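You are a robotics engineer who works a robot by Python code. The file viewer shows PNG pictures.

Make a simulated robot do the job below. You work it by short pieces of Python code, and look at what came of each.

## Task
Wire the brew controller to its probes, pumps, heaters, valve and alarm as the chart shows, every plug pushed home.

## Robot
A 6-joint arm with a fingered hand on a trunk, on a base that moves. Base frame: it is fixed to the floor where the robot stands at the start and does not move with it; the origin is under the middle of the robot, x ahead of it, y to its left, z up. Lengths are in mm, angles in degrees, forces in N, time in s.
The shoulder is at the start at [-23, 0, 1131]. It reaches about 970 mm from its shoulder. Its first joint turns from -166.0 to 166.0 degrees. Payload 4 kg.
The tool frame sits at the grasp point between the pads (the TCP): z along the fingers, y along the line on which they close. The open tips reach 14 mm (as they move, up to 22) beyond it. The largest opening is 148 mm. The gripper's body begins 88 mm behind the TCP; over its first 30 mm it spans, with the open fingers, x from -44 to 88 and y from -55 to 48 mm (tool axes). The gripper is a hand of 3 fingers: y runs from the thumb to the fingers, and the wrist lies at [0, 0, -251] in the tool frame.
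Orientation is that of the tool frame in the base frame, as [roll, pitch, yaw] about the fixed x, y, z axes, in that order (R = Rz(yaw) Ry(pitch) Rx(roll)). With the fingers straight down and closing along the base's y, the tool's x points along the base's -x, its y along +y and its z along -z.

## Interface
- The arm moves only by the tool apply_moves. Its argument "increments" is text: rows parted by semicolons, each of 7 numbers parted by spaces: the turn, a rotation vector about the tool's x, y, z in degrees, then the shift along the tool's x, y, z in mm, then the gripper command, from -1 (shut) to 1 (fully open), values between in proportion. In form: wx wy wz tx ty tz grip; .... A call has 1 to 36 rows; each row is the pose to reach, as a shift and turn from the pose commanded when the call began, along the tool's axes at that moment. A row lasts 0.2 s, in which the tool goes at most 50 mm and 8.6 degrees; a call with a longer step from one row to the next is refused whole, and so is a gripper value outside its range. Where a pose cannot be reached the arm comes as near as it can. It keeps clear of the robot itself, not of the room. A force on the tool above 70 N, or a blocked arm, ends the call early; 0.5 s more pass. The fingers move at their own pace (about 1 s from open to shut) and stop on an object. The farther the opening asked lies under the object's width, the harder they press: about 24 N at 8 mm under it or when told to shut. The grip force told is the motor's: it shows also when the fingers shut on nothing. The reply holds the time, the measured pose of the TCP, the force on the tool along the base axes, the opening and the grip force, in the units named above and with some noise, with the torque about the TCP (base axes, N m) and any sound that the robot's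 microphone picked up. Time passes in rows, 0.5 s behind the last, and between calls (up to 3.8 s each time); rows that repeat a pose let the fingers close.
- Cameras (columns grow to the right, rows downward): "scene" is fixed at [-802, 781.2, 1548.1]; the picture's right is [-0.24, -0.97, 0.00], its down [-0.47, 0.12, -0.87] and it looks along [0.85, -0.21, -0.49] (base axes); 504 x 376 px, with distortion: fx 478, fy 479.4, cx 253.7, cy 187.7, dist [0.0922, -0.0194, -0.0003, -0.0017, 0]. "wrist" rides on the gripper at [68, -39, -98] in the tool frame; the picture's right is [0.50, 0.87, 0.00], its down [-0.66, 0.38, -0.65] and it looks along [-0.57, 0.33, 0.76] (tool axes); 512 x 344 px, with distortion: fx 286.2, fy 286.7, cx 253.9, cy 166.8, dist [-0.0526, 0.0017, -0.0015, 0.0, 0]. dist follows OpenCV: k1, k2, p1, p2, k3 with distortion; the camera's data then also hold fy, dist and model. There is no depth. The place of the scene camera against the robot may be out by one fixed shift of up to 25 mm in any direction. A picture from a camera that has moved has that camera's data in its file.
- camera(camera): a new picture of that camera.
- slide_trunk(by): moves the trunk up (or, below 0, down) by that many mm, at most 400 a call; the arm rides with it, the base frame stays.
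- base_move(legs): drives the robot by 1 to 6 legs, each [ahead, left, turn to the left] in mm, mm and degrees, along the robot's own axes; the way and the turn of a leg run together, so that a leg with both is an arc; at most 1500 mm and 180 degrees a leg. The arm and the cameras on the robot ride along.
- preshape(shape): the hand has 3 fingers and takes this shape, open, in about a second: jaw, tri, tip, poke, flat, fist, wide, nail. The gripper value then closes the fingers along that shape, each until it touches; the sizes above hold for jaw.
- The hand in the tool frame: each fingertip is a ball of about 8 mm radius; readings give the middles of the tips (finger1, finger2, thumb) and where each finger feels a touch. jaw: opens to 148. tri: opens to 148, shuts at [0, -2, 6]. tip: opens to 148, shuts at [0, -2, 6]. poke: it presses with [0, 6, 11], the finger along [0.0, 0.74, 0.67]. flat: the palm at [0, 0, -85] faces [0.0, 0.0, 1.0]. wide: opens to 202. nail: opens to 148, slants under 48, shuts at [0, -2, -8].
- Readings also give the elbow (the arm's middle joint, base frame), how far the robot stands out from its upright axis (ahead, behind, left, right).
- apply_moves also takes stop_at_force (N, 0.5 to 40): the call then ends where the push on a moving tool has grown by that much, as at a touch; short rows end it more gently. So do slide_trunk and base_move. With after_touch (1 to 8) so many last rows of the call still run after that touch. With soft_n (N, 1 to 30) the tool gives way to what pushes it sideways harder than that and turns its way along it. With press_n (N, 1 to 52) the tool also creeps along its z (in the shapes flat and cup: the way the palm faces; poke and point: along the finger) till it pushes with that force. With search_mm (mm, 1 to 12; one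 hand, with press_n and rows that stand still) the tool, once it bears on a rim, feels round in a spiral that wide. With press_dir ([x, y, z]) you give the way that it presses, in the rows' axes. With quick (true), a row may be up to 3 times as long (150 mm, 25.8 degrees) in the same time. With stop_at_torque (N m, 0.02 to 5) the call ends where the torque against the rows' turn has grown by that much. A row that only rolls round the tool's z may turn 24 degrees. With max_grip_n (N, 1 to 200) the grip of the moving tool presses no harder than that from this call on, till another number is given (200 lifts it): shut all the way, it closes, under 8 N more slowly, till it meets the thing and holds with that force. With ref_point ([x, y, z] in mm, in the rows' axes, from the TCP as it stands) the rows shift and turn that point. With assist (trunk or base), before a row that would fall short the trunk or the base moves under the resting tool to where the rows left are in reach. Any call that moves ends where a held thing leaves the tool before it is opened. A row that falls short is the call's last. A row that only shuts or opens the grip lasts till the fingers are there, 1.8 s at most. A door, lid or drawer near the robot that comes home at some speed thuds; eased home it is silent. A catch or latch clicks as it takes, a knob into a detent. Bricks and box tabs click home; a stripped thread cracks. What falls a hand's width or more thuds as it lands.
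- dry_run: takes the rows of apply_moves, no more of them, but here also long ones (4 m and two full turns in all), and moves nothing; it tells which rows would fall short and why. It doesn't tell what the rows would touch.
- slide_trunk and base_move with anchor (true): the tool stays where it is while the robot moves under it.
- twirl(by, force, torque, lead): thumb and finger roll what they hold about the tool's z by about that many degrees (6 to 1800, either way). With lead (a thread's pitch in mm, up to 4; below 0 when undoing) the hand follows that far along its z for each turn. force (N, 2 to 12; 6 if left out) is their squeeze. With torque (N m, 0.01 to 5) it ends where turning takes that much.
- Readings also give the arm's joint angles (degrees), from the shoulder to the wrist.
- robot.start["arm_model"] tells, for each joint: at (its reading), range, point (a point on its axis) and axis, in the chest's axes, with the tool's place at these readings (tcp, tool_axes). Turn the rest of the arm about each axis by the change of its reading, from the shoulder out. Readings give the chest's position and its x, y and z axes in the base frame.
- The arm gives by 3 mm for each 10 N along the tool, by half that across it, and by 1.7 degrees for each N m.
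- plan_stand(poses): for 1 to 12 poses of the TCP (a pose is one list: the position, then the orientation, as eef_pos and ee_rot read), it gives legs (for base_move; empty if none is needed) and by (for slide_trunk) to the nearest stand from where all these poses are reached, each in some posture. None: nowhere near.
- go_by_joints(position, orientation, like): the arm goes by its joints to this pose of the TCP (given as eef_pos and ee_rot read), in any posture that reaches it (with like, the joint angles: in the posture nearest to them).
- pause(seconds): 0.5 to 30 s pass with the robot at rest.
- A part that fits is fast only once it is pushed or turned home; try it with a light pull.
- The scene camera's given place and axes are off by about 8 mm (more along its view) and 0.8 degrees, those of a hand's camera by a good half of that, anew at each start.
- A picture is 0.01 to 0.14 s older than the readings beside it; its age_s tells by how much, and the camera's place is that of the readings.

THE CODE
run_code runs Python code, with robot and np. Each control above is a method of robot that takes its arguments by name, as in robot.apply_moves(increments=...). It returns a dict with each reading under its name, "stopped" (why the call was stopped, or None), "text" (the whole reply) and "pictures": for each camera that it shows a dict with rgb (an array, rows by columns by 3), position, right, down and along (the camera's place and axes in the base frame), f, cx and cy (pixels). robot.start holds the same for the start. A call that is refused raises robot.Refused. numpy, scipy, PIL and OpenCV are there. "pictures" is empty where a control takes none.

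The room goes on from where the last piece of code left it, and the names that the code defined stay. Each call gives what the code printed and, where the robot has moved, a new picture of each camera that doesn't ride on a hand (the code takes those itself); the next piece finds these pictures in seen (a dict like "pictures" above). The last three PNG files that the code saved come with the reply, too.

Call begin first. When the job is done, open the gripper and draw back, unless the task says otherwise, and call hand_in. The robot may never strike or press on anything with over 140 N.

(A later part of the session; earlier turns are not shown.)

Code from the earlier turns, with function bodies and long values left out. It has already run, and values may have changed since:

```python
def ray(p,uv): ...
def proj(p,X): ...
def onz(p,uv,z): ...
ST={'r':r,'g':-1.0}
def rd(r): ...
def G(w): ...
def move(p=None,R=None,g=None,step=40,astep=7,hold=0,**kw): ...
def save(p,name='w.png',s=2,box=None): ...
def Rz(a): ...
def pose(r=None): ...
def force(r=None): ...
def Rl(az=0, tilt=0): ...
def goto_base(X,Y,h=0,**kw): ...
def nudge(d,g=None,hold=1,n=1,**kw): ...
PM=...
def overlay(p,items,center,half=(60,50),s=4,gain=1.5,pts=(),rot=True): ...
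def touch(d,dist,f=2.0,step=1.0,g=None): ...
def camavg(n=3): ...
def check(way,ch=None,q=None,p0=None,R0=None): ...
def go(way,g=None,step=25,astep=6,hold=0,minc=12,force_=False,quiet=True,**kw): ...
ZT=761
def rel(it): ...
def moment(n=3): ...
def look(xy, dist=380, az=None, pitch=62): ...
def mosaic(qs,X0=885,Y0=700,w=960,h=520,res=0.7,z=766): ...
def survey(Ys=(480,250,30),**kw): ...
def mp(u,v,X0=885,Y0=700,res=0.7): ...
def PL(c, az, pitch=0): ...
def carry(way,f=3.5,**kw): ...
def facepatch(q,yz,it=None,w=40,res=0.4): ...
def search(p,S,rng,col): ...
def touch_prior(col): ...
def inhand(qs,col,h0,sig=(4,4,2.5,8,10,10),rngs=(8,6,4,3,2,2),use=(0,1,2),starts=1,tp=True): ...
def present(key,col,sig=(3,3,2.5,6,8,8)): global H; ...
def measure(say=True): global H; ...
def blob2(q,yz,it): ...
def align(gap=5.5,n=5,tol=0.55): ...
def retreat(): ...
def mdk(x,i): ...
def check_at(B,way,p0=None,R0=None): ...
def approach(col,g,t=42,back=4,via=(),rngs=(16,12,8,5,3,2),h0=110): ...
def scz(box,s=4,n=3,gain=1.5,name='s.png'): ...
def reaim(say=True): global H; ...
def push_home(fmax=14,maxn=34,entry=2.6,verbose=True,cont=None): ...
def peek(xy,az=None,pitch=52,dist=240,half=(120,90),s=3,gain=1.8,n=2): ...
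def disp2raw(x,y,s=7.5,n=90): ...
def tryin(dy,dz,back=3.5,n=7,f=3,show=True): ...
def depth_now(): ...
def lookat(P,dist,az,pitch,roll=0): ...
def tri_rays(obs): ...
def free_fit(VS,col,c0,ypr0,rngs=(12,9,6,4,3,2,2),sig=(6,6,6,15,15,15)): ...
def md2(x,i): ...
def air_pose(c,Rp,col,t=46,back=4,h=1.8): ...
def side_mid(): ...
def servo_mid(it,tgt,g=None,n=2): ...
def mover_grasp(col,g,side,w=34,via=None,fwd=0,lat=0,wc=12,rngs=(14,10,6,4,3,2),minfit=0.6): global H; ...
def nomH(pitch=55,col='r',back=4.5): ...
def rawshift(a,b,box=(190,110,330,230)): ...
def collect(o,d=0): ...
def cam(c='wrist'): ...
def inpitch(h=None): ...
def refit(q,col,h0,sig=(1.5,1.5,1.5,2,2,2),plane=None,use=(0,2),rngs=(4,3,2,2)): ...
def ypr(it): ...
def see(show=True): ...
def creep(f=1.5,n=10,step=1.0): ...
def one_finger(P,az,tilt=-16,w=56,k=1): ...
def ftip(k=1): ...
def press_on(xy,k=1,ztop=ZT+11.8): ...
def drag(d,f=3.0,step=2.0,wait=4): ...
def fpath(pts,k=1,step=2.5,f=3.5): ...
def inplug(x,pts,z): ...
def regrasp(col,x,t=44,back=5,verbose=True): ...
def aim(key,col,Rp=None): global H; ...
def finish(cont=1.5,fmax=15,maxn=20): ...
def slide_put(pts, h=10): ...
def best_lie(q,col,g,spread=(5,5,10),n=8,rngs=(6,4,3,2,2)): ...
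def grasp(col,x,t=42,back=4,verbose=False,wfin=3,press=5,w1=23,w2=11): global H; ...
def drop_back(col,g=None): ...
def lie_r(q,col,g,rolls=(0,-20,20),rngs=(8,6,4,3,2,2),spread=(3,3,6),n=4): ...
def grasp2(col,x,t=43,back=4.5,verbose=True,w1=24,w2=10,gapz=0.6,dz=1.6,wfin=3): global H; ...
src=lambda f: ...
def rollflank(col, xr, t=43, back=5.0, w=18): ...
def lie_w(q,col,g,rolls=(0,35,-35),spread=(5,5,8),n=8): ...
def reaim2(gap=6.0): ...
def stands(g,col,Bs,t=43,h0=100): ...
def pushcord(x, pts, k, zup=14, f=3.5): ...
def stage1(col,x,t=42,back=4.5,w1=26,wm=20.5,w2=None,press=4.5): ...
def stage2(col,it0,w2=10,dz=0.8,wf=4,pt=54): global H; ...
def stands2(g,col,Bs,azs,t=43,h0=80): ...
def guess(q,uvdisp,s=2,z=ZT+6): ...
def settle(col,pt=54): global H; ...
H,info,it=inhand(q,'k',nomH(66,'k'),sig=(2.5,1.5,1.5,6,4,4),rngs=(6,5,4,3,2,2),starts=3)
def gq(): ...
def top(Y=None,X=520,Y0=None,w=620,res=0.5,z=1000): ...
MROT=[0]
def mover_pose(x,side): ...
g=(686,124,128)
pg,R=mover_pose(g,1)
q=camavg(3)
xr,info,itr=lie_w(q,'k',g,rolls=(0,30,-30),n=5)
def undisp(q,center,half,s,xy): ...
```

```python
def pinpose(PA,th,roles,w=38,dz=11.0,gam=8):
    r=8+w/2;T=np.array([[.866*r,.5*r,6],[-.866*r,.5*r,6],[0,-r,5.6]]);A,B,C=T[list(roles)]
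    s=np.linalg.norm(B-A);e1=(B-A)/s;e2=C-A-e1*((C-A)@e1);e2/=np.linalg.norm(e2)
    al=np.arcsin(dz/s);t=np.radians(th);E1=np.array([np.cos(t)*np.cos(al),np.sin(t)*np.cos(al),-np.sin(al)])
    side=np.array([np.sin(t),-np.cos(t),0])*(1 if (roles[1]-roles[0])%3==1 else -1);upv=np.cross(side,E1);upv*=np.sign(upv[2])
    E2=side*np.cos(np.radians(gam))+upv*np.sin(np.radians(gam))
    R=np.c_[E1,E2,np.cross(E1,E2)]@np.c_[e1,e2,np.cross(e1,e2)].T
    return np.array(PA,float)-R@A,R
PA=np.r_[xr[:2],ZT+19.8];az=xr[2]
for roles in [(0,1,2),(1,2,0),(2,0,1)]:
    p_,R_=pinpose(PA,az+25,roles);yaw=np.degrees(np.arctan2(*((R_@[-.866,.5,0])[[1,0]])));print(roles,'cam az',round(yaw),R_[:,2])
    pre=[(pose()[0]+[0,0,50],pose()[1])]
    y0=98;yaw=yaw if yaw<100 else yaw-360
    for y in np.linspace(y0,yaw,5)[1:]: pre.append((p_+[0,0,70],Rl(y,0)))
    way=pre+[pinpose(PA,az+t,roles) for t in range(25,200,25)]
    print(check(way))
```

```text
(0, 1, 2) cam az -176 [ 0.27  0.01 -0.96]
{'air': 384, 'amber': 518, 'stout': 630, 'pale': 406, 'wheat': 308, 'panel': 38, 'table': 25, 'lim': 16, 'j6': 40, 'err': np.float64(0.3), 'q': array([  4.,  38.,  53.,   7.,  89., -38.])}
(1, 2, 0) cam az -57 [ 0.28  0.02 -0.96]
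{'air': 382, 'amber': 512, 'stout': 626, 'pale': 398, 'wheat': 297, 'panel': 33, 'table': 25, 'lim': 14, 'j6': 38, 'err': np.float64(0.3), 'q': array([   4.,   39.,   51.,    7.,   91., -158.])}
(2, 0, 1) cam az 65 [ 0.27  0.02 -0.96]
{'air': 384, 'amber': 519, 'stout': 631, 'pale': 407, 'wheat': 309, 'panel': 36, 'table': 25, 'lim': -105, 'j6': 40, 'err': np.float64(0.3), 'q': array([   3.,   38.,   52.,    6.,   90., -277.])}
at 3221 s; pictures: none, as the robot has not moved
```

```python
roles=(1,2,0);PA=np.r_[xr[:2],ZT+19.8];kw=dict(dz=9.8)
p_,R_=pinpose(PA,az+25,roles,**kw)
go([(pose()[0]+[0,0,35],pose()[1])]+[(p_+[0,0,70],Rl(y,0)) for y in (50,0,-40)]+[(p_+[0,0,30],R_),(p_+[0,0,12],R_)],g=G(38),step=20,astep=8,hold=3,stop_at_force=3)
q=camavg(2);xr2,info,itr=lie_w(q,'k',xr[:3],rolls=(0,),n=3,spread=(1,1,2))
if info['inl']>0.85: PA[:2]=xr2[:2]
for i in range(2):
    m_=[]
    for j in range(3): rd(robot.pause(seconds=0.5));m_.append(ftip(1))
    nudge((PA-np.mean(m_,0))*[1,1,0],hold=2)
touch([0,0,-1],16,2.0)
for i in range(5):
    f=force()[2]
    if f>4.5: break
    nudge([0,0,-min(1,(5.5-f)/3)],hold=2)
rel(itr);q=camavg(2);save(overlay(q,[itr],q['tcp'],(200,150),2,gain=1.8),s=1)
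```

```text
lie [686.1 125.4 127.9  -2.1] 1.0 0.15 44
  tips [array([ 38.3, -28.1,  13.6]), array([ 0.5, -2.3, 13.4]), array([41.8, 17.6,  4.1])] touch [None, array([-0.7,  0.6,  4.3]), None] F [-0.22 -0.75  5.1 ] w 37.8 0.0
at 3239 s; pictures: scene, w.png
```

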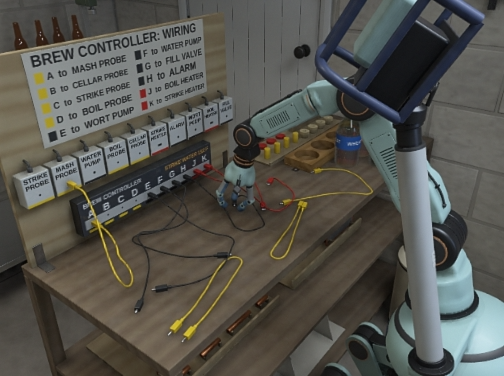

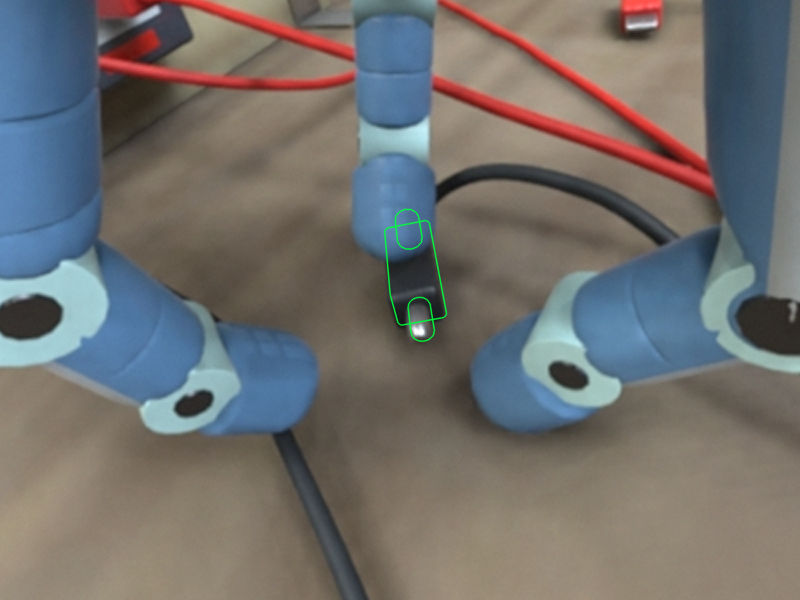

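```python
q2=q
for xy in [(440,195),(470,176),(510,171),(570,185),(630,212),(670,240)]:
    for z in (ZT+2,ZT+10,ZT+20):
        P=onz(q,undisp(q,q['tcp'],(200,150),2,xy),z);print(xy,z-ZT,(Rz(xr[2]).T@(P-itr[1])).round(1),end=' ')
    print()
scz((205,180,285,240),s=10,n=4,gain=1.8)
```

```text
(440, 195) 2 [-37.6  10.8  -4.1] (440, 195) 10 [-25.8  10.8   3.9] (440, 195) 20 [-11.1  10.8  13.9] 
(470, 176) 2 [-44.4  21.6  -4.1] (470, 176) 10 [-32.1  20.7   3.9] (470, 176) 20 [-16.7  19.6  13.9] 
(510, 171) 2 [-42.   34.1  -4.1] (510, 171) 10 [-29.9  32.2   3.9] (510, 171) 20 [-14.8  29.9  13.9] 
(570, 185) 2 [-27.7  48.9  -4.1] (570, 185) 10 [-16.7  45.9   3.9] (570, 185) 20 [-3.  42.2 13.9] 
(630, 212) 2 [-9.6 59.9 -4.1] (630, 212) 10 [-0.1 56.1  3.9] (630, 212) 20 [11.9 51.3 13.9] 
(670, 240) 2 [ 4.4 64.8 -4.1] (670, 240) 10 [12.9 60.6  3.9] (670, 240) 20 [23.5 55.3 13.9]
at 3239 s; pictures: s.png
```

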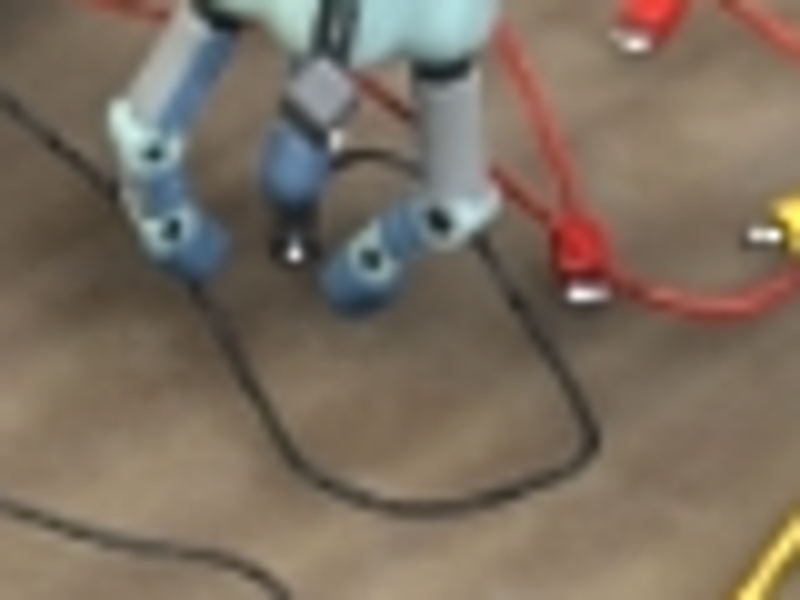

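```python
nudge([0,0,25],n=5,hold=1);nudge([0,0,50],n=2,hold=1)
go([((600,120,930),Rl(-25,0))],step=30,astep=8)
q=top(130,500)
```

```text
at 3245 s; pictures: scene, o.png
```

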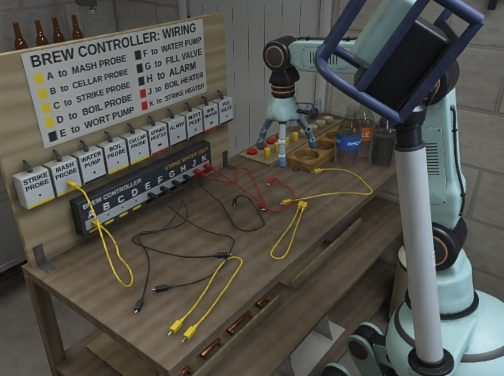

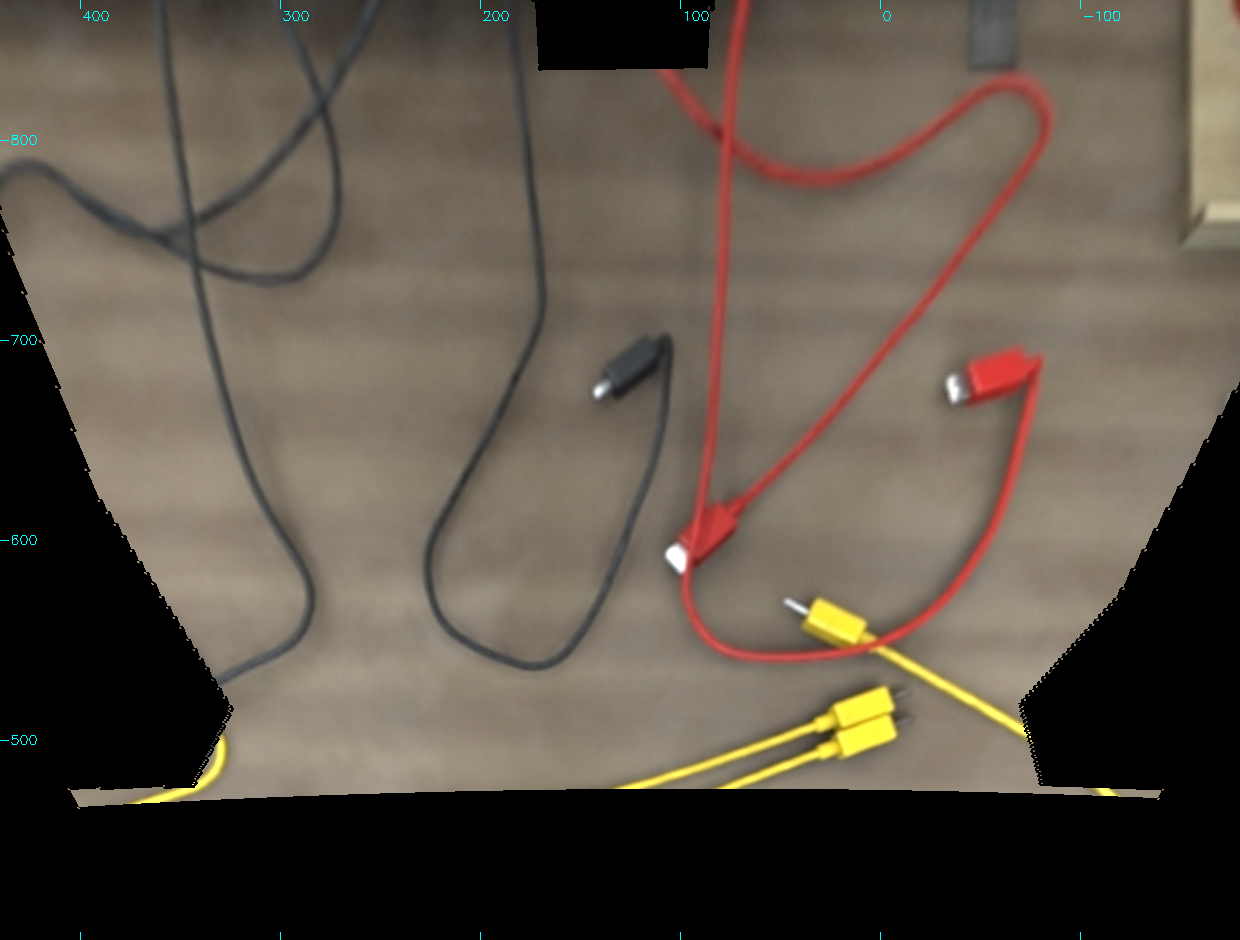

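```python
MROT[0]=-120
a=mover_grasp('k',(685.7,124.2,127.8),-1,w=30,via=[((600,125,930),Rl(25,0))],fwd=1.0,wc=6,rngs=(6,4,3,2))
save(a,s=1.2)
```

```text
{'air': 433, 'amber': 571, 'stout': 685, 'pale': 461, 'wheat': 358, 'panel': 102, 'table': 65, 'lim': 29, 'j6': 70, 'err': np.float64(0.0), 'q': array([ -2.,  24.,  72.,  -1.,  71., -95.])}
[684.13 124.12 127.42] 0.89 0.22
  tips [array([20.3, 15.8,  4.4]), array([  1. , -19.2,   4. ]), array([-19.4,  15.6,   3.5])] touch [None, None, None] F [ 0.1 -0.2  1.4] w 30.8 0.0
  tips [array([ 6.1, 12.5,  8.3]), array([  1.4, -10.4,   4.8]), array([-9.2,  9.6,  6.4])] touch [array([4.5, 8.5, 4.8]), array([-0.9, -6.3,  4. ]), array([-6.5,  4.4,  5.3])] F [-0.38  0.03  2.51] w 17.5 23.9
p [680.69 123.17 790.  ] F [ 0.15  0.18 -0.42] w 8.5 11.8 [[5.9, 3.0, 3.2], [-6.7, 3.2, 3.2], [-0.4, -7.9, 2.9]] None {}
[-1.2 -1.6  0.3  0.2 -0.1 -2.1] 1.0 4
at 3258 s; pictures: scene, w.png
```

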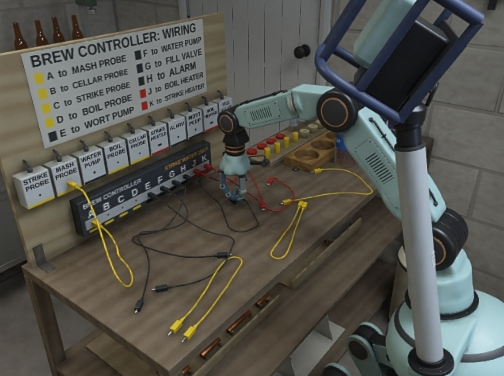

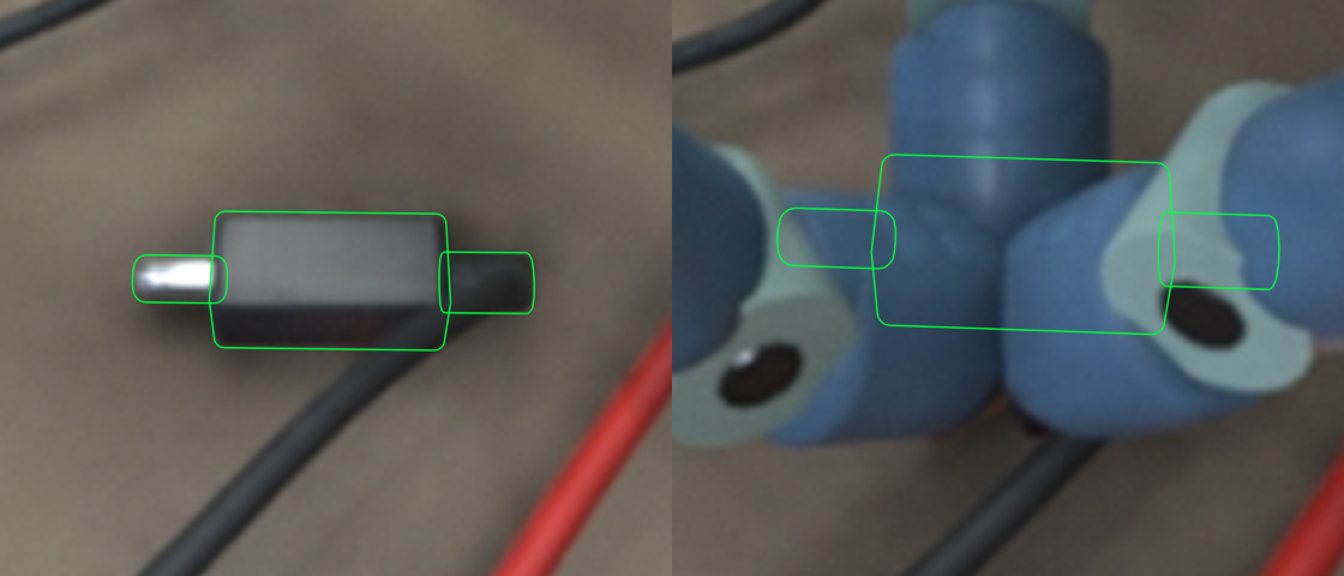

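```python
nudge([0,0,22],n=2,hold=0);nudge([0,0,0],g=G(70),hold=4)
def mover2(col,g,side,w=30,fwd=0,wc=13,spread=(3,3,6)):
    global H
    dw=PM[col]['W']-12.3
    q=camavg(2);x,info,it=lie_w(q,col,g,rolls=(0,),n=6,spread=spread);a0=overlay(q,[it],it[1],(70,60),4)
    if info['inl']<0.75: save(a0,s=1.5);raise RuntimeError('poor fit')
    x=x[:3];it=(PM[col],np.r_[x[:2],ZT+5.9],Rz(x[2]))
    pg,R=mover_pose(x,side);pg=pg+Rz(x[2])@np.array([fwd,0,0])
    go([(pg+[0,0,18],R)],g=G(w+dw),step=8,hold=3,stop_at_force=4)
    e=pg-pose()[0];e[2]=-8;nudge(e,n=2,hold=1,stop_at_force=3)
    touch([0,0,-1],14,2.0);rel(it)
    nudge([0,0,0],g=G(23+dw),hold=2)
    for i in range(6):
        f=force()[2]
        if f>4: break
        nudge([0,0,-min(1.2,max(0.5,(5-f)/3))],hold=2)
    rel(it);nudge([0,0,-0.8],g=G(wc+dw),hold=4);rel(it)
    p,Rm=pose();H=(Rm.T@(it[1]-p),Rm.T@it[2])
    nudge([0,0,12],n=4,hold=2);rel(it);q=camavg(2)
    return np.hstack([a0,overlay(q,[(PM[col],q['tcp']+q['R']@H[0],q['R']@H[1])],q['tcp']+[0,0,-8],(70,60),4)])
save(mover2('k',(685,124,128),-1,fwd=1.0),s=1.2)
```

```text
lie [691.8 116.5 154.   -0.4] 1.0 0.07 62
  tips [array([20.8, 15.8,  4.7]), array([  1.8, -19.1,   5.2]), array([-18.2,  15.2,   3.9])] touch [None, None, None] F [-1.26  0.33  1.2 ] w 29.2 0.1
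  tips [array([19.6, 12.9,  1.4]), array([  2.2, -16.1,   1.6]), array([-14.1,  12.4,   1.6])] touch [None, array([  2.7, -14.8,  -7.8]), None] F [0.39 0.93 4.04] w 23.6 0.0
  tips [array([ 5.7, 11.1,  4.5]), array([ 2.4, -9.9,  1.8]), array([-11.5,  10.9,   3.3])] touch [array([4.5, 7.9, 1.4]), array([-0.1, -4.4,  0.7]), array([-9. ,  4.9,  3.2])] F [ 0.04 -1.06  4.14] w 16.5 10.1
  tips [array([ 9.5, 10.5, 13.5]), array([  2.6, -12.1,  10.6]), array([-10.7,   9.9,  11.5])] touch [array([9.1, 6.3, 8.2]), array([-0. , -5.8, 10.1]), array([-8.7,  4.7, 11.8])] F [-0.29  0.01  0.15] w 13.1 0.5
at 3273 s; pictures: scene, w.png
```

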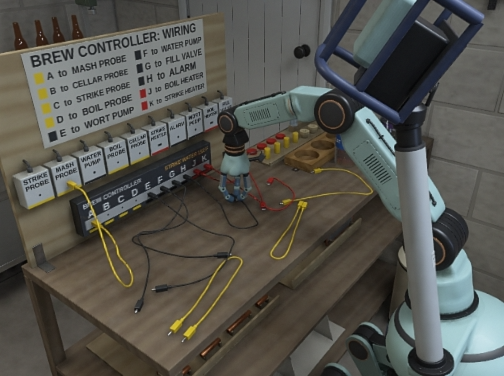

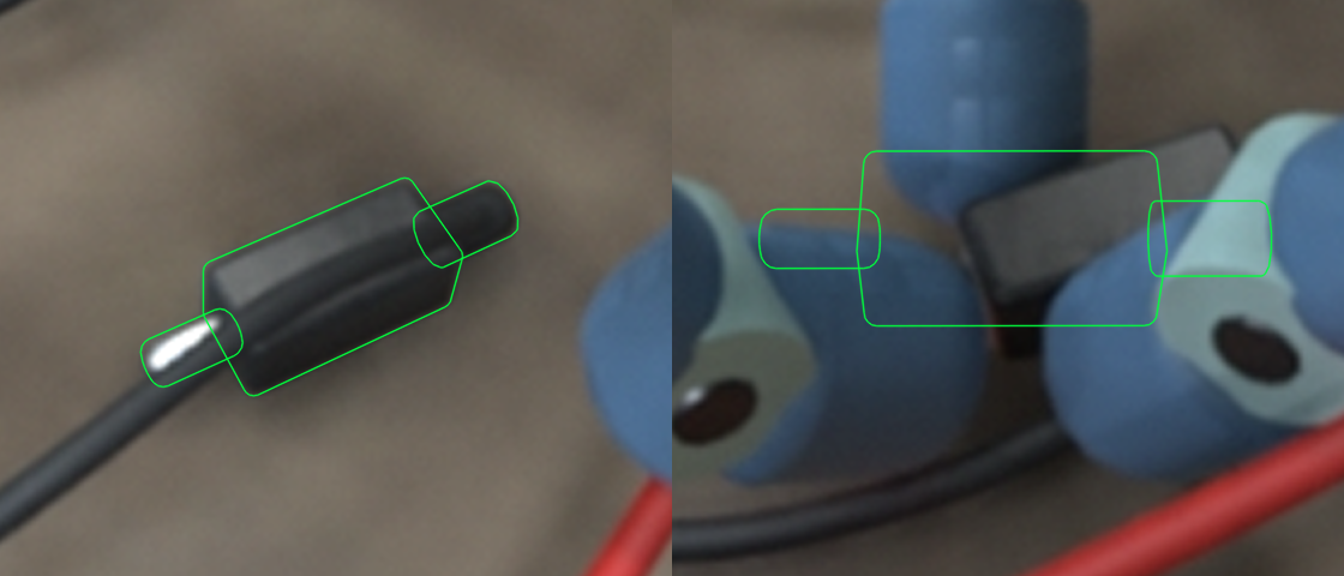

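```python
touch([0,0,-1],14,1.5);nudge([0,0,1],g=G(34),hold=3);nudge([0,0,45],n=4,g=G(70),hold=2)
nudge([0,0,30],n=2,g=1,hold=2)
VS=[];ims=[]
for az_,pit in ((60,50),(0,45),(-60,50)):
    p_,R_=look((695,112),210,az_,pit)
    try:
        go([(p_,R_)],g=1,step=25,astep=8,hold=3,stop_at_force=4);q=camavg(3);VS.append(q);ims.append(overlay(q,[],(695,112,770),(70,70),4,gain=2))
    except Exception as e: print(az_,e)
save(np.hstack(ims),s=1)
```

```text
at 3289 s; pictures: scene, w.png
```

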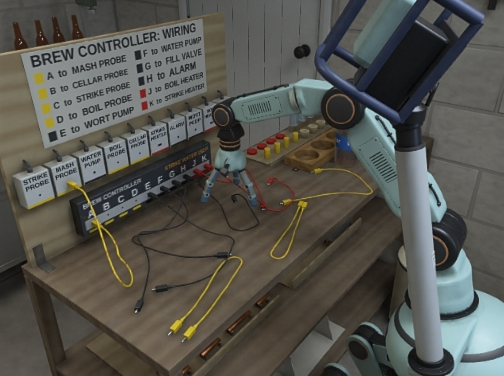

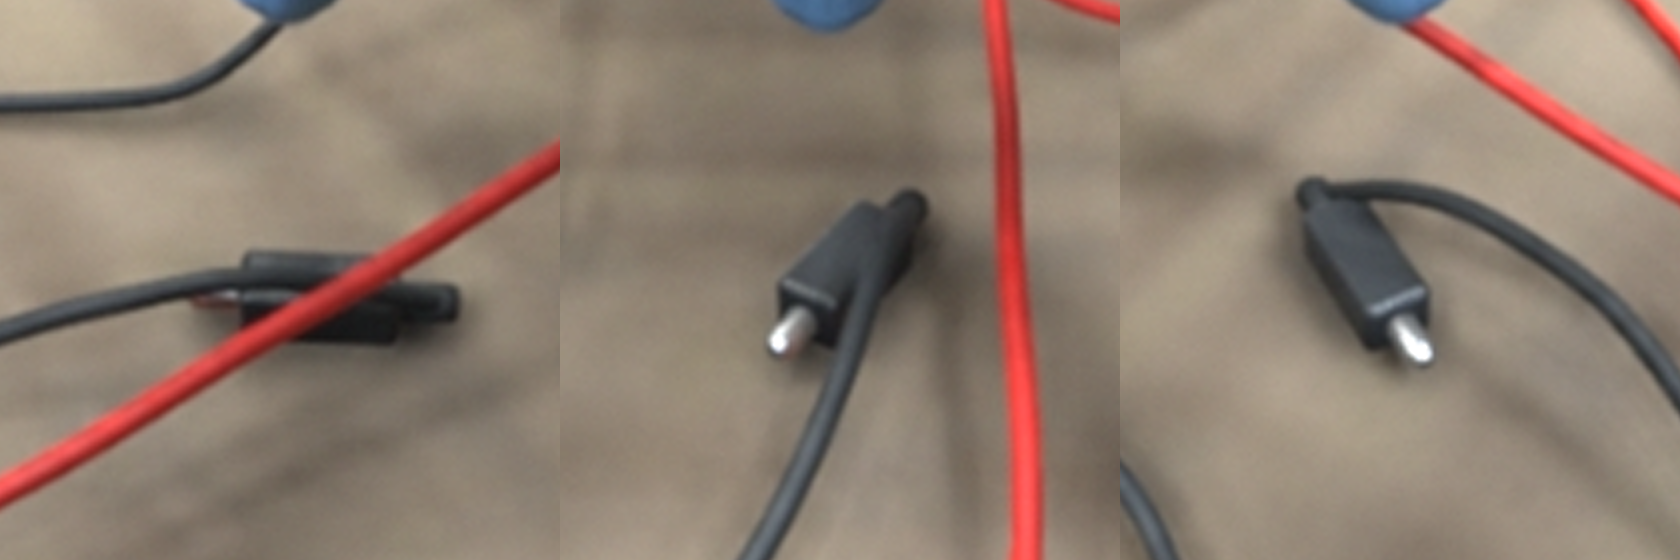

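```python
C0=(695,112,770)
t2=onz(VS[1],undisp(VS[1],C0,(70,70),4,(775-560,348)),ZT+6);b2=onz(VS[1],undisp(VS[1],C0,(70,70),4,(912-560,203)),ZT+6);d=t2-b2
g=np.r_[((t2+b2)/2)[:2],np.degrees(np.arctan2(d[1],d[0]))];print(g)
xr,info,itr=lie_w(VS[2],'k',g,rolls=(0,),n=6,spread=(2,2,4));xr_,info,_=lie_w(VS[1],'k',g,rolls=(0,),n=6,spread=(2,2,4))
c2=[(345,215),(320,265),(295,325),(272,400),(245,470),(200,555)]
c3=[(215,191),(260,188),(310,200),(380,232),(460,282),(510,325),(558,405)]
from scipy.interpolate import interp1d
def dens(c,n=200): c=np.array(c,float);return interp1d(np.arange(len(c)),c,axis=0)(np.linspace(0,len(c)-1,n))
r2=[ray(VS[1],undisp(VS[1],C0,(70,70),4,p_)) for p_ in dens(c2)]
for p3 in c3:
    d3=ray(VS[2],undisp(VS[2],C0,(70,70),4,p3));best=None
    for d2 in r2:
        A=np.c_[d2,-d3];s,*_=np.linalg.lstsq(A,VS[2]['position']-VS[1]['position'],rcond=None)
        P=VS[1]['position']+s[0]*d2;e=np.linalg.norm(P-VS[2]['position']-s[1]*d3)
        if best is None or e<best[0]: best=(e,P)
    print(round(best[0],1),(Rz(xr[2]).T@(best[1]-np.r_[xr[:2],ZT])).round(1))
```

```text
[699.39 109.75 146.86]
lie [701.7 111.2 147.1   3.4] 0.98 0.07 41
lie [699.  109.6 146.4  -2.2] 0.89 0.12 37
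Traceback (most recent call last):
  File "code331", line 13, in <module>
    A=np.c_[d2,-d3];s,*_=np.linalg.lstsq(A,VS[2]['position']-VS[1]['position'],rcond=None)
               ^^^
TypeError: bad operand type for unary -: 'tuple'
at 3289 s; pictures: none, as the robot has not moved
```

```python
xr=(xr+xr_)/2
for p3 in c3:
    o3,d3=ray(VS[2],undisp(VS[2],C0,(70,70),4,p3));best=None
    for o2,d2 in r2:
        A=np.c_[d2,-d3];s,*_=np.linalg.lstsq(A,o3-o2,rcond=None)
        P=o2+s[0]*d2;e=np.linalg.norm(P-o3-s[1]*d3)
        if best is None or e<best[0]: best=(e,P)
    print(round(best[0],1),(Rz(xr[2]).T@(best[1]-np.r_[xr[:2],ZT])).round(1))
PA=np.r_[xr[:2]+(Rz(xr[2])@[2,-1,0])[:2],ZT+19.8];az=xr[2]
for roles in [(0,1,2),(1,2,0)]:
    p_,R_=pinpose(PA,az+5,roles,dz=6,gam=4);yaw=np.degrees(np.arctan2(*((R_@[-.866,.5,0])[[1,0]])));print(roles,'cam az',round(yaw),R_[:,2])
    pre=[];y0=-60;yaw=yaw if yaw<100 else yaw-360
    for y in np.linspace(y0,yaw,5)[1:]: pre.append((p_+[0,0,70],Rl(y,0)))
    print(check(pre+[pinpose(PA,az+t,roles,dz=6,gam=4) for t in range(5,200,24)]))
```

```text
2.3 [-18.2   1.7   6. ]
0.9 [-9.5  6.4 14.2]
0.1 [ 0.8 10.6 19.8]
0.0 [15.7 15.4 23.5]
0.1 [31.3 20.5 24.4]
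0.1 [40.7 23.5 22.9]
0.1 [52.9 25.  16.6]
(0, 1, 2) cam az -178 [ 0.14 -0.01 -0.99]
{'air': 391, 'amber': 542, 'stout': 646, 'pale': 429, 'wheat': 332, 'panel': 31, 'table': 29, 'lim': 29, 'j6': 52, 'err': np.float64(0.2), 'q': array([  0.,  39.,  49.,  -1.,  86., -74.])}
(1, 2, 0) cam az -58 [ 0.16  0.   -0.99]
{'air': 390, 'amber': 513, 'stout': 627, 'pale': 398, 'wheat': 298, 'panel': 28, 'table': 28, 'lim': -21, 'j6': 51, 'err': np.float64(0.3), 'q': array([   0.,   40.,   48.,   -2.,   87., -194.])}
at 3289 s; pictures: none, as the robot has not moved
```

```python
roles=(0,1,2);kw=dict(dz=7,gam=4);p_,R_=pinpose(PA,az+3,roles,**kw)
go([(p_+[0,0,80],Rl(y,0)) for y in (-80,-120,-160)]+[(p_+[0,0,45],R_),(p_+[0,0,22],R_)],g=G(38),step=20,astep=8,hold=3,stop_at_force=3)
q=camavg(2);xr2,info,itr=lie_w(q,'k',xr[:3],rolls=(0,),n=3,spread=(1,1,2));a0=overlay(q,[itr],q['tcp'],(150,130),2,gain=1.8)
nudge([0,0,-12],n=3,hold=1,stop_at_force=3)
for i in range(2):
    m_=[]
    for j in range(3): rd(robot.pause(seconds=0.5));m_.append(ftip(0))
    nudge((PA-np.mean(m_,0))*[1,1,0],hold=2)
touch([0,0,-1],16,2.0)
for i in range(5):
    f=force()[2]
    if f>5.5: break
    nudge([0,0,-min(1,(6.5-f)/3)],hold=2)
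rel(itr);q=camavg(2);save(np.hstack([a0,overlay(q,[itr],q['tcp'],(150,130),2,gain=1.8)]),s=1.2)
```

```text
lie [702.5 107.9 147.   -1.3] 0.84 0.09 54
  tips [array([ 5.1, -3. , 17.5]), array([50.5,  0.1,  8.8]), array([ 29.3, -42. ,  14.9])] touch [array([6. , 0.1, 7.1]), None, None] F [ 0.38 -0.64  6.2 ] w 39.6 0.1
at 3308 s; pictures: scene, w.png
```

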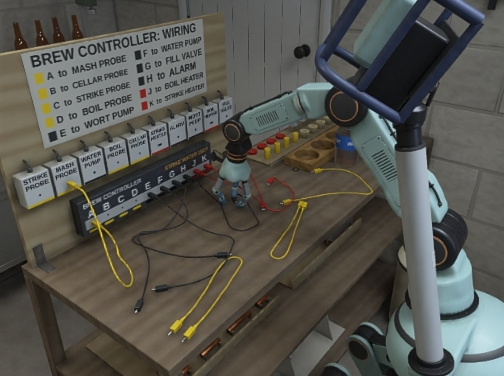

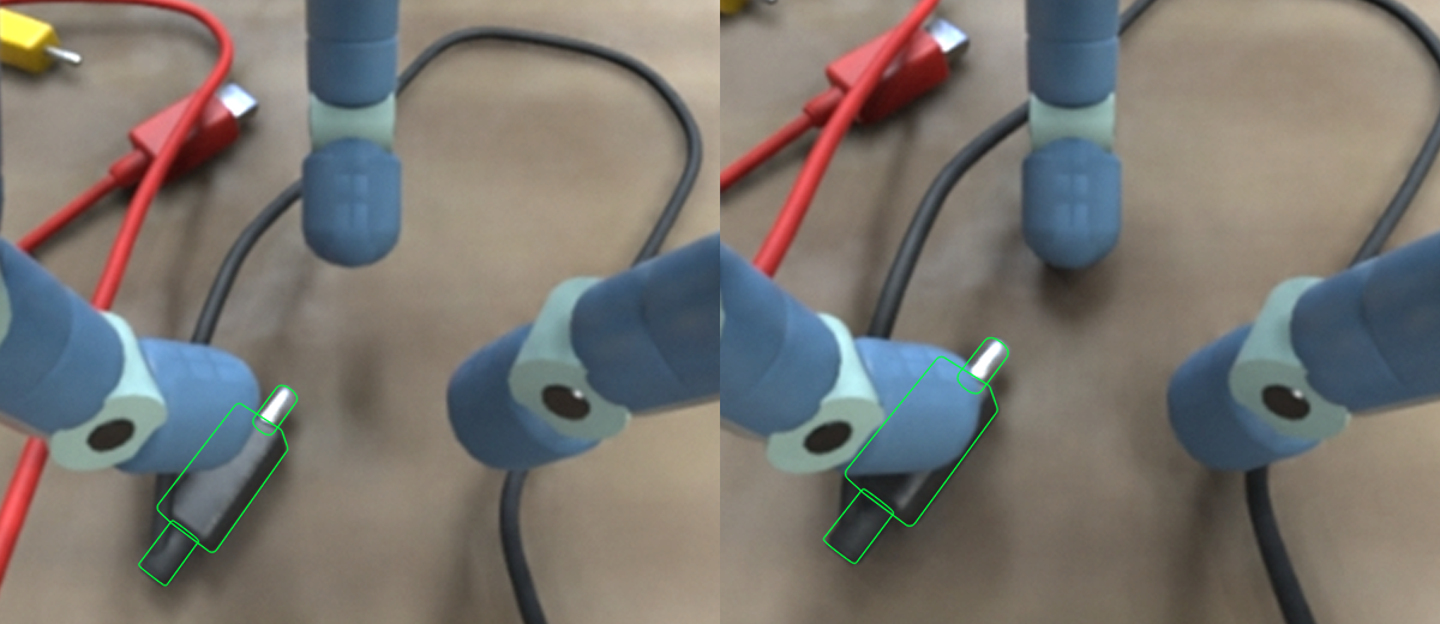

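```python
TA=np.array(ST['r']['fingertips'][0],float);ims=[]
def swing(deg,F=6.5):
    p,R=pose();A=p+R@TA;R2=Rz(deg)@R;dz=np.clip((force()[2]-F)*0.25,-0.8,0.8)
    move(A-R2@TA+[0,0,dz],R2,step=4,astep=4,hold=1)
for i in range(8):
    swing(12);print(i,ftip(0).round(1),ftip(1).round(1),force().round(1),[v is not None for v in (ST['r'].get('touch') or [None]*3)])
    if i in(3,7): q=camavg(1);ims.append(overlay(q,[],q['tcp'],(150,130),2,gain=1.8))
save(np.hstack(ims),s=1.2)
```

```text
0 [698.6 113.8 781.4] [655.  127.2 774.9] [-0.3  0.2  5.4] [True, False, False]
1 [699.4 113.3 782.2] [654.2 117.8 774.2] [-0.7  0.7  4.9] [True, False, False]
2 [699.1 112.7 780.7] [653.8 107.3 773.5] [-1.  -0.2  8.1] [True, False, False]
3 [699.5 112.4 781.4] [655.2  99.  774.9] [-2.3  0.1  6. ] [True, False, False]
4 [699.6 113.8 781. ] [659.2  90.9 772.9] [-1.1 -0.8  7.2] [True, False, False]
5 [698.6 112.8 781.6] [663.6  81.6 774.5] [-1.4 -1.3  6.5] [True, False, False]
6 [699.9 112.8 781.5] [672.1  75.  774.6] [0.5 0.5 6.4] [True, False, False]
7 [698.8 112.5 781.1] [680.   69.1 773.7] [-0.1  0.7  6.8] [True, False, False]
at 3317 s; pictures: scene, w.png
```

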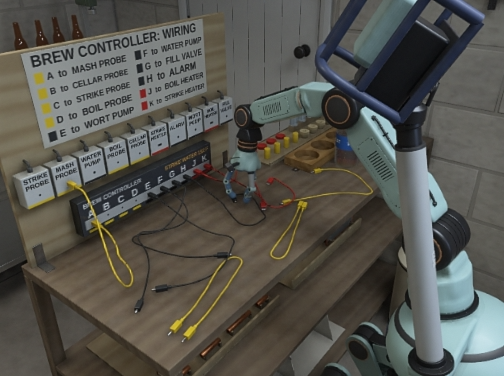

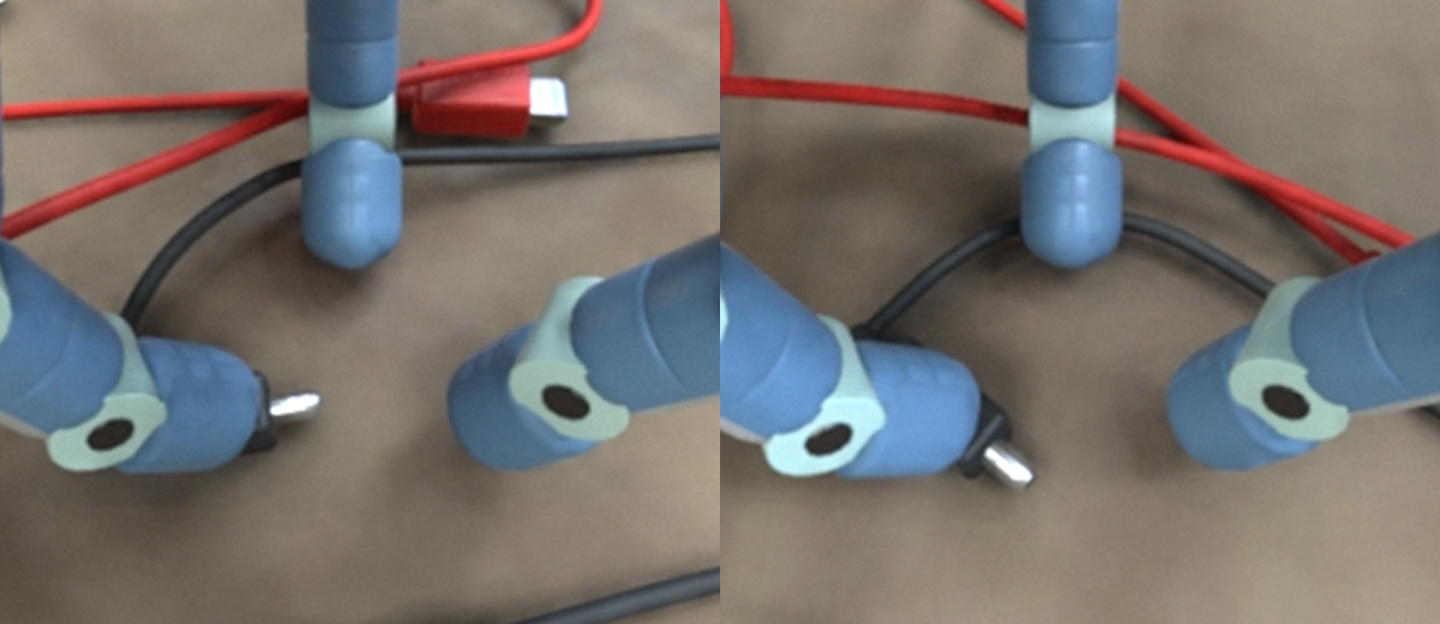

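```python
ims=[]
for i in range(6):
    swing(12);print(i,ftip(0).round(1),ftip(1).round(1),force().round(1),[v is not None for v in (ST['r'].get('touch') or [None]*3)])
    if i in(2,5): q=camavg(1);ims.append(overlay(q,[],q['tcp'],(150,130),2,gain=1.8))
save(np.hstack(ims),s=1.2)
```

```text
0 [699.6 112.8 781. ] [689.5  67.6 773.8] [ 0.3 -0.9  5.7] [True, False, False]
1 [700.2 114.4 780.8] [699.7  68.1 773.6] [-0.2 -0.4  6. ] [True, False, False]
2 [697.8 111.9 780.3] [708.5  67.5 773.9] [-0.4 -0.5  6.2] [True, False, False]
3 [697.2 114.1 780.4] [716.3  71.6 773.3] [ 0.7 -1.7  6.6] [True, False, False]
4 [698.1 114.8 780.2] [724.8  76.6 772.9] [-0.4 -1.1  7. ] [True, False, False]
5 [699.7 113.3 781.3] [734.   82.8 774. ] [-0.4 -0.7  7.6] [True, False, False]
at 3325 s; pictures: scene, w.png
```

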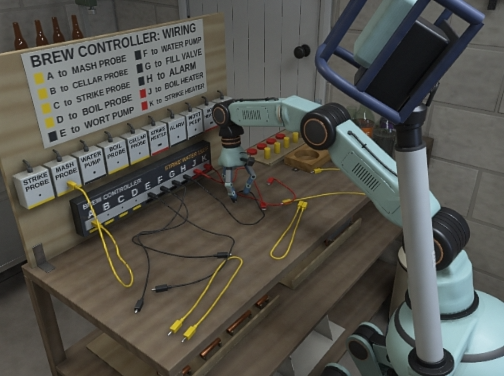

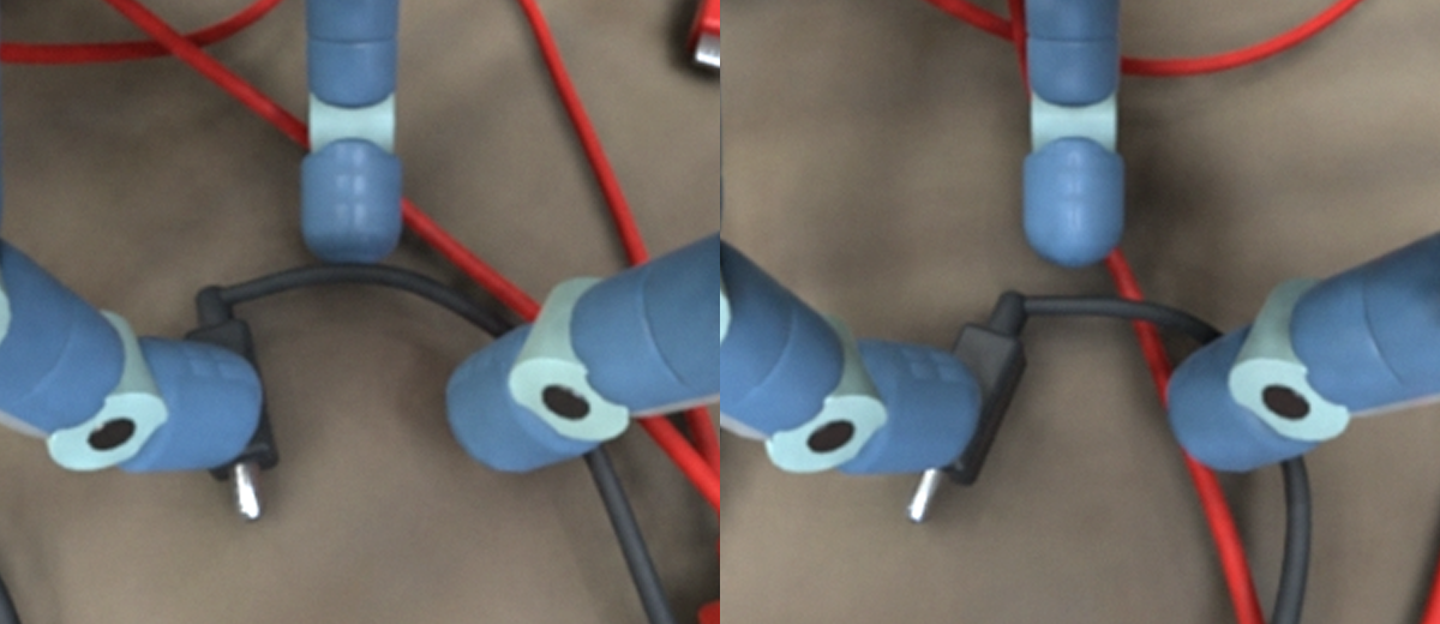

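```python
nudge([0,0,25],n=5,hold=1);nudge([-20,0,50],n=2,hold=1)
VS=[];ims=[]
for az_,pit in ((0,45),(-60,50)):
    p_,R_=look((695,112),210,az_,pit)
    go([(p_,R_)],g=1,step=25,astep=8,hold=3,stop_at_force=4);q=camavg(3);VS.append(q);ims.append(overlay(q,[],(695,112,770),(100,100),3,gain=2))
save(np.hstack(ims),s=1)
```

```text
at 3334 s; pictures: scene, w.png
```

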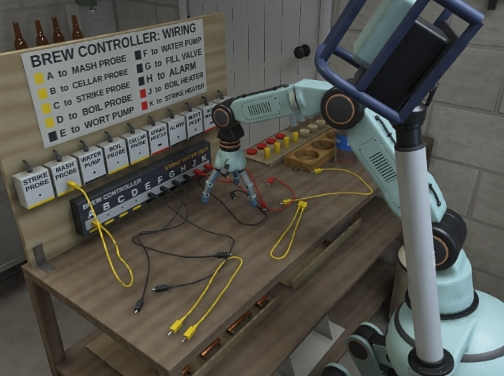

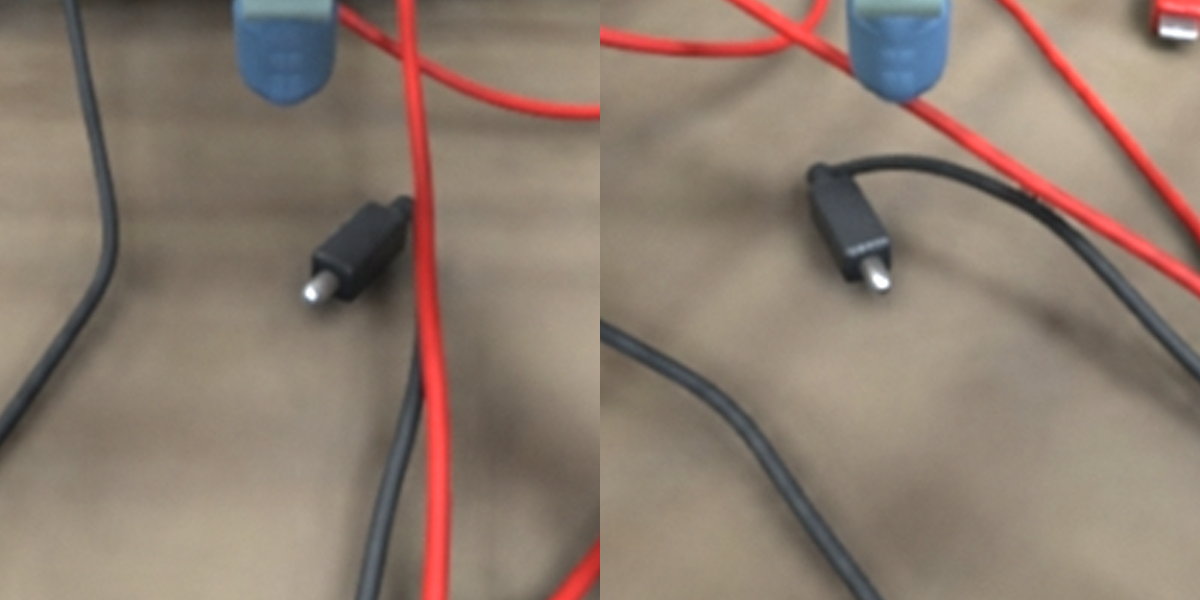

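```python
go([((600,120,930),Rl(-25,0))],step=30,astep=8)
q=top(150,500)
```

```text
at 3337 s; pictures: scene, o.png
```

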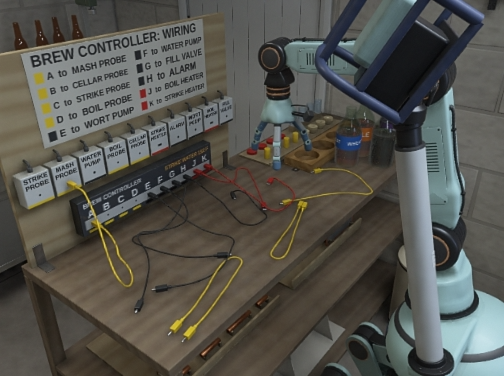

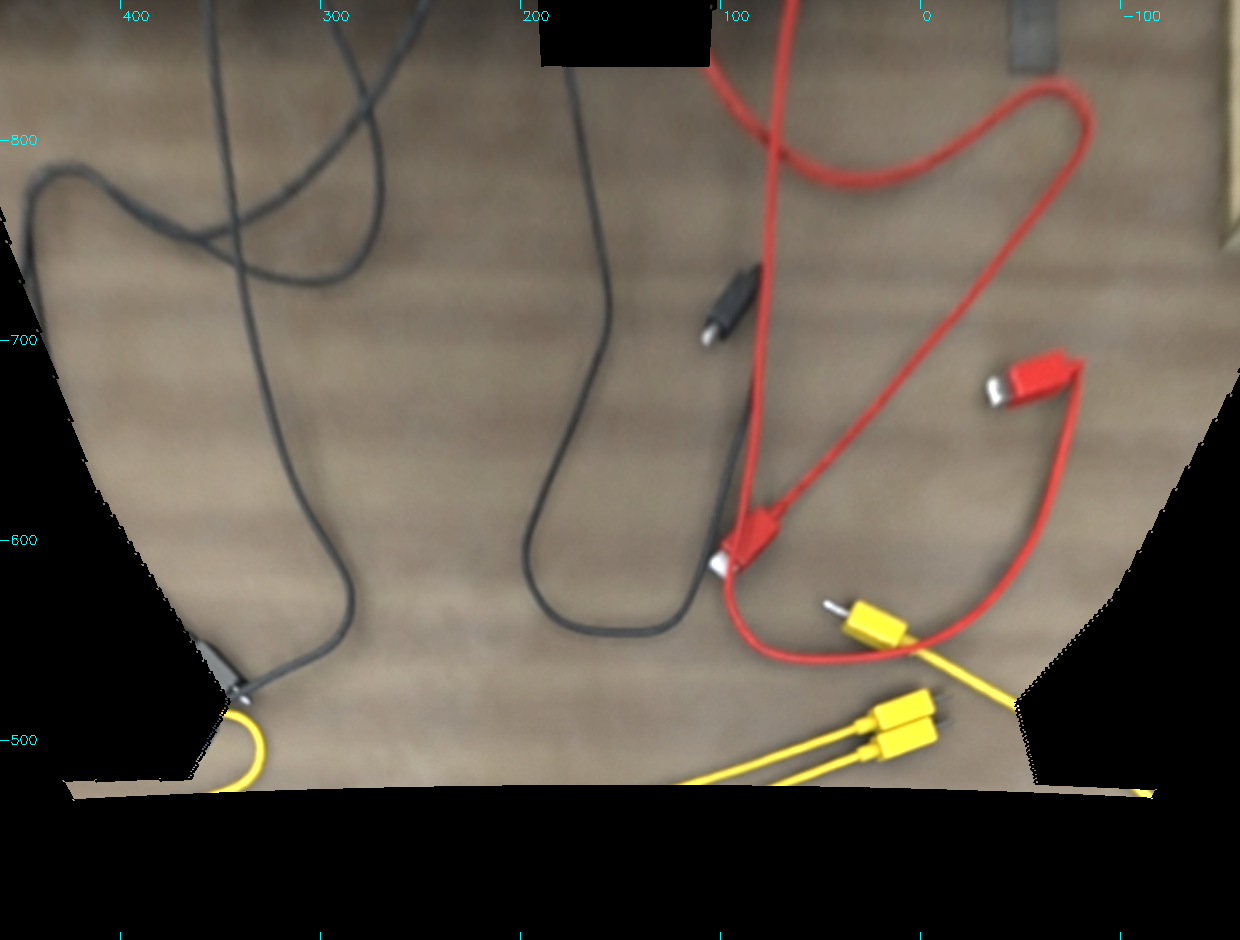

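```python
def hook(pts,az=-75,f=3,step=4,ease=True,tilt=-16):
    P=np.r_[pts[0],769.];p1,R1=one_finger(P,az,tilt)
    go([(p1+[0,0,110],R1),(p1+[0,0,12],R1)],g=G(56),step=25,astep=8,hold=2,stop_at_force=3)
    nudge((P-ftip())*[1,1,0],hold=1);touch([0,0,-1],18,1.5);nudge([0,0,0.6],hold=2);z=ftip()[2];print('z',z-ZT)
    r=fpath([np.r_[p,z] for p in pts[1:]],step=step,f=f);print(r['stopped'],ftip(),force())
    if ease:
        d=np.r_[np.array(pts[-2])-pts[-1],0.];nudge(d/np.linalg.norm(d)*8+[0,0,1],n=2,hold=0);nudge([0,0,60],n=4,hold=1)
hook([(575,145),(540,175),(500,235)])
q=top(170,500)
```

```text
z 6.309144459509639
STOPPED: stopped in row 23: the force on the tool changed by as much as was asked; the commanded pose now lies on the row's line, as far along as the tool got
stopped in row 23: the force on the tool changed by as much as was asked; the commanded pose now lies on the row's line, as far along as the tool got [521.58 202.29 767.99] [ 1.52 -0.16  0.9 ]
at 3362 s; pictures: scene, o.png
```

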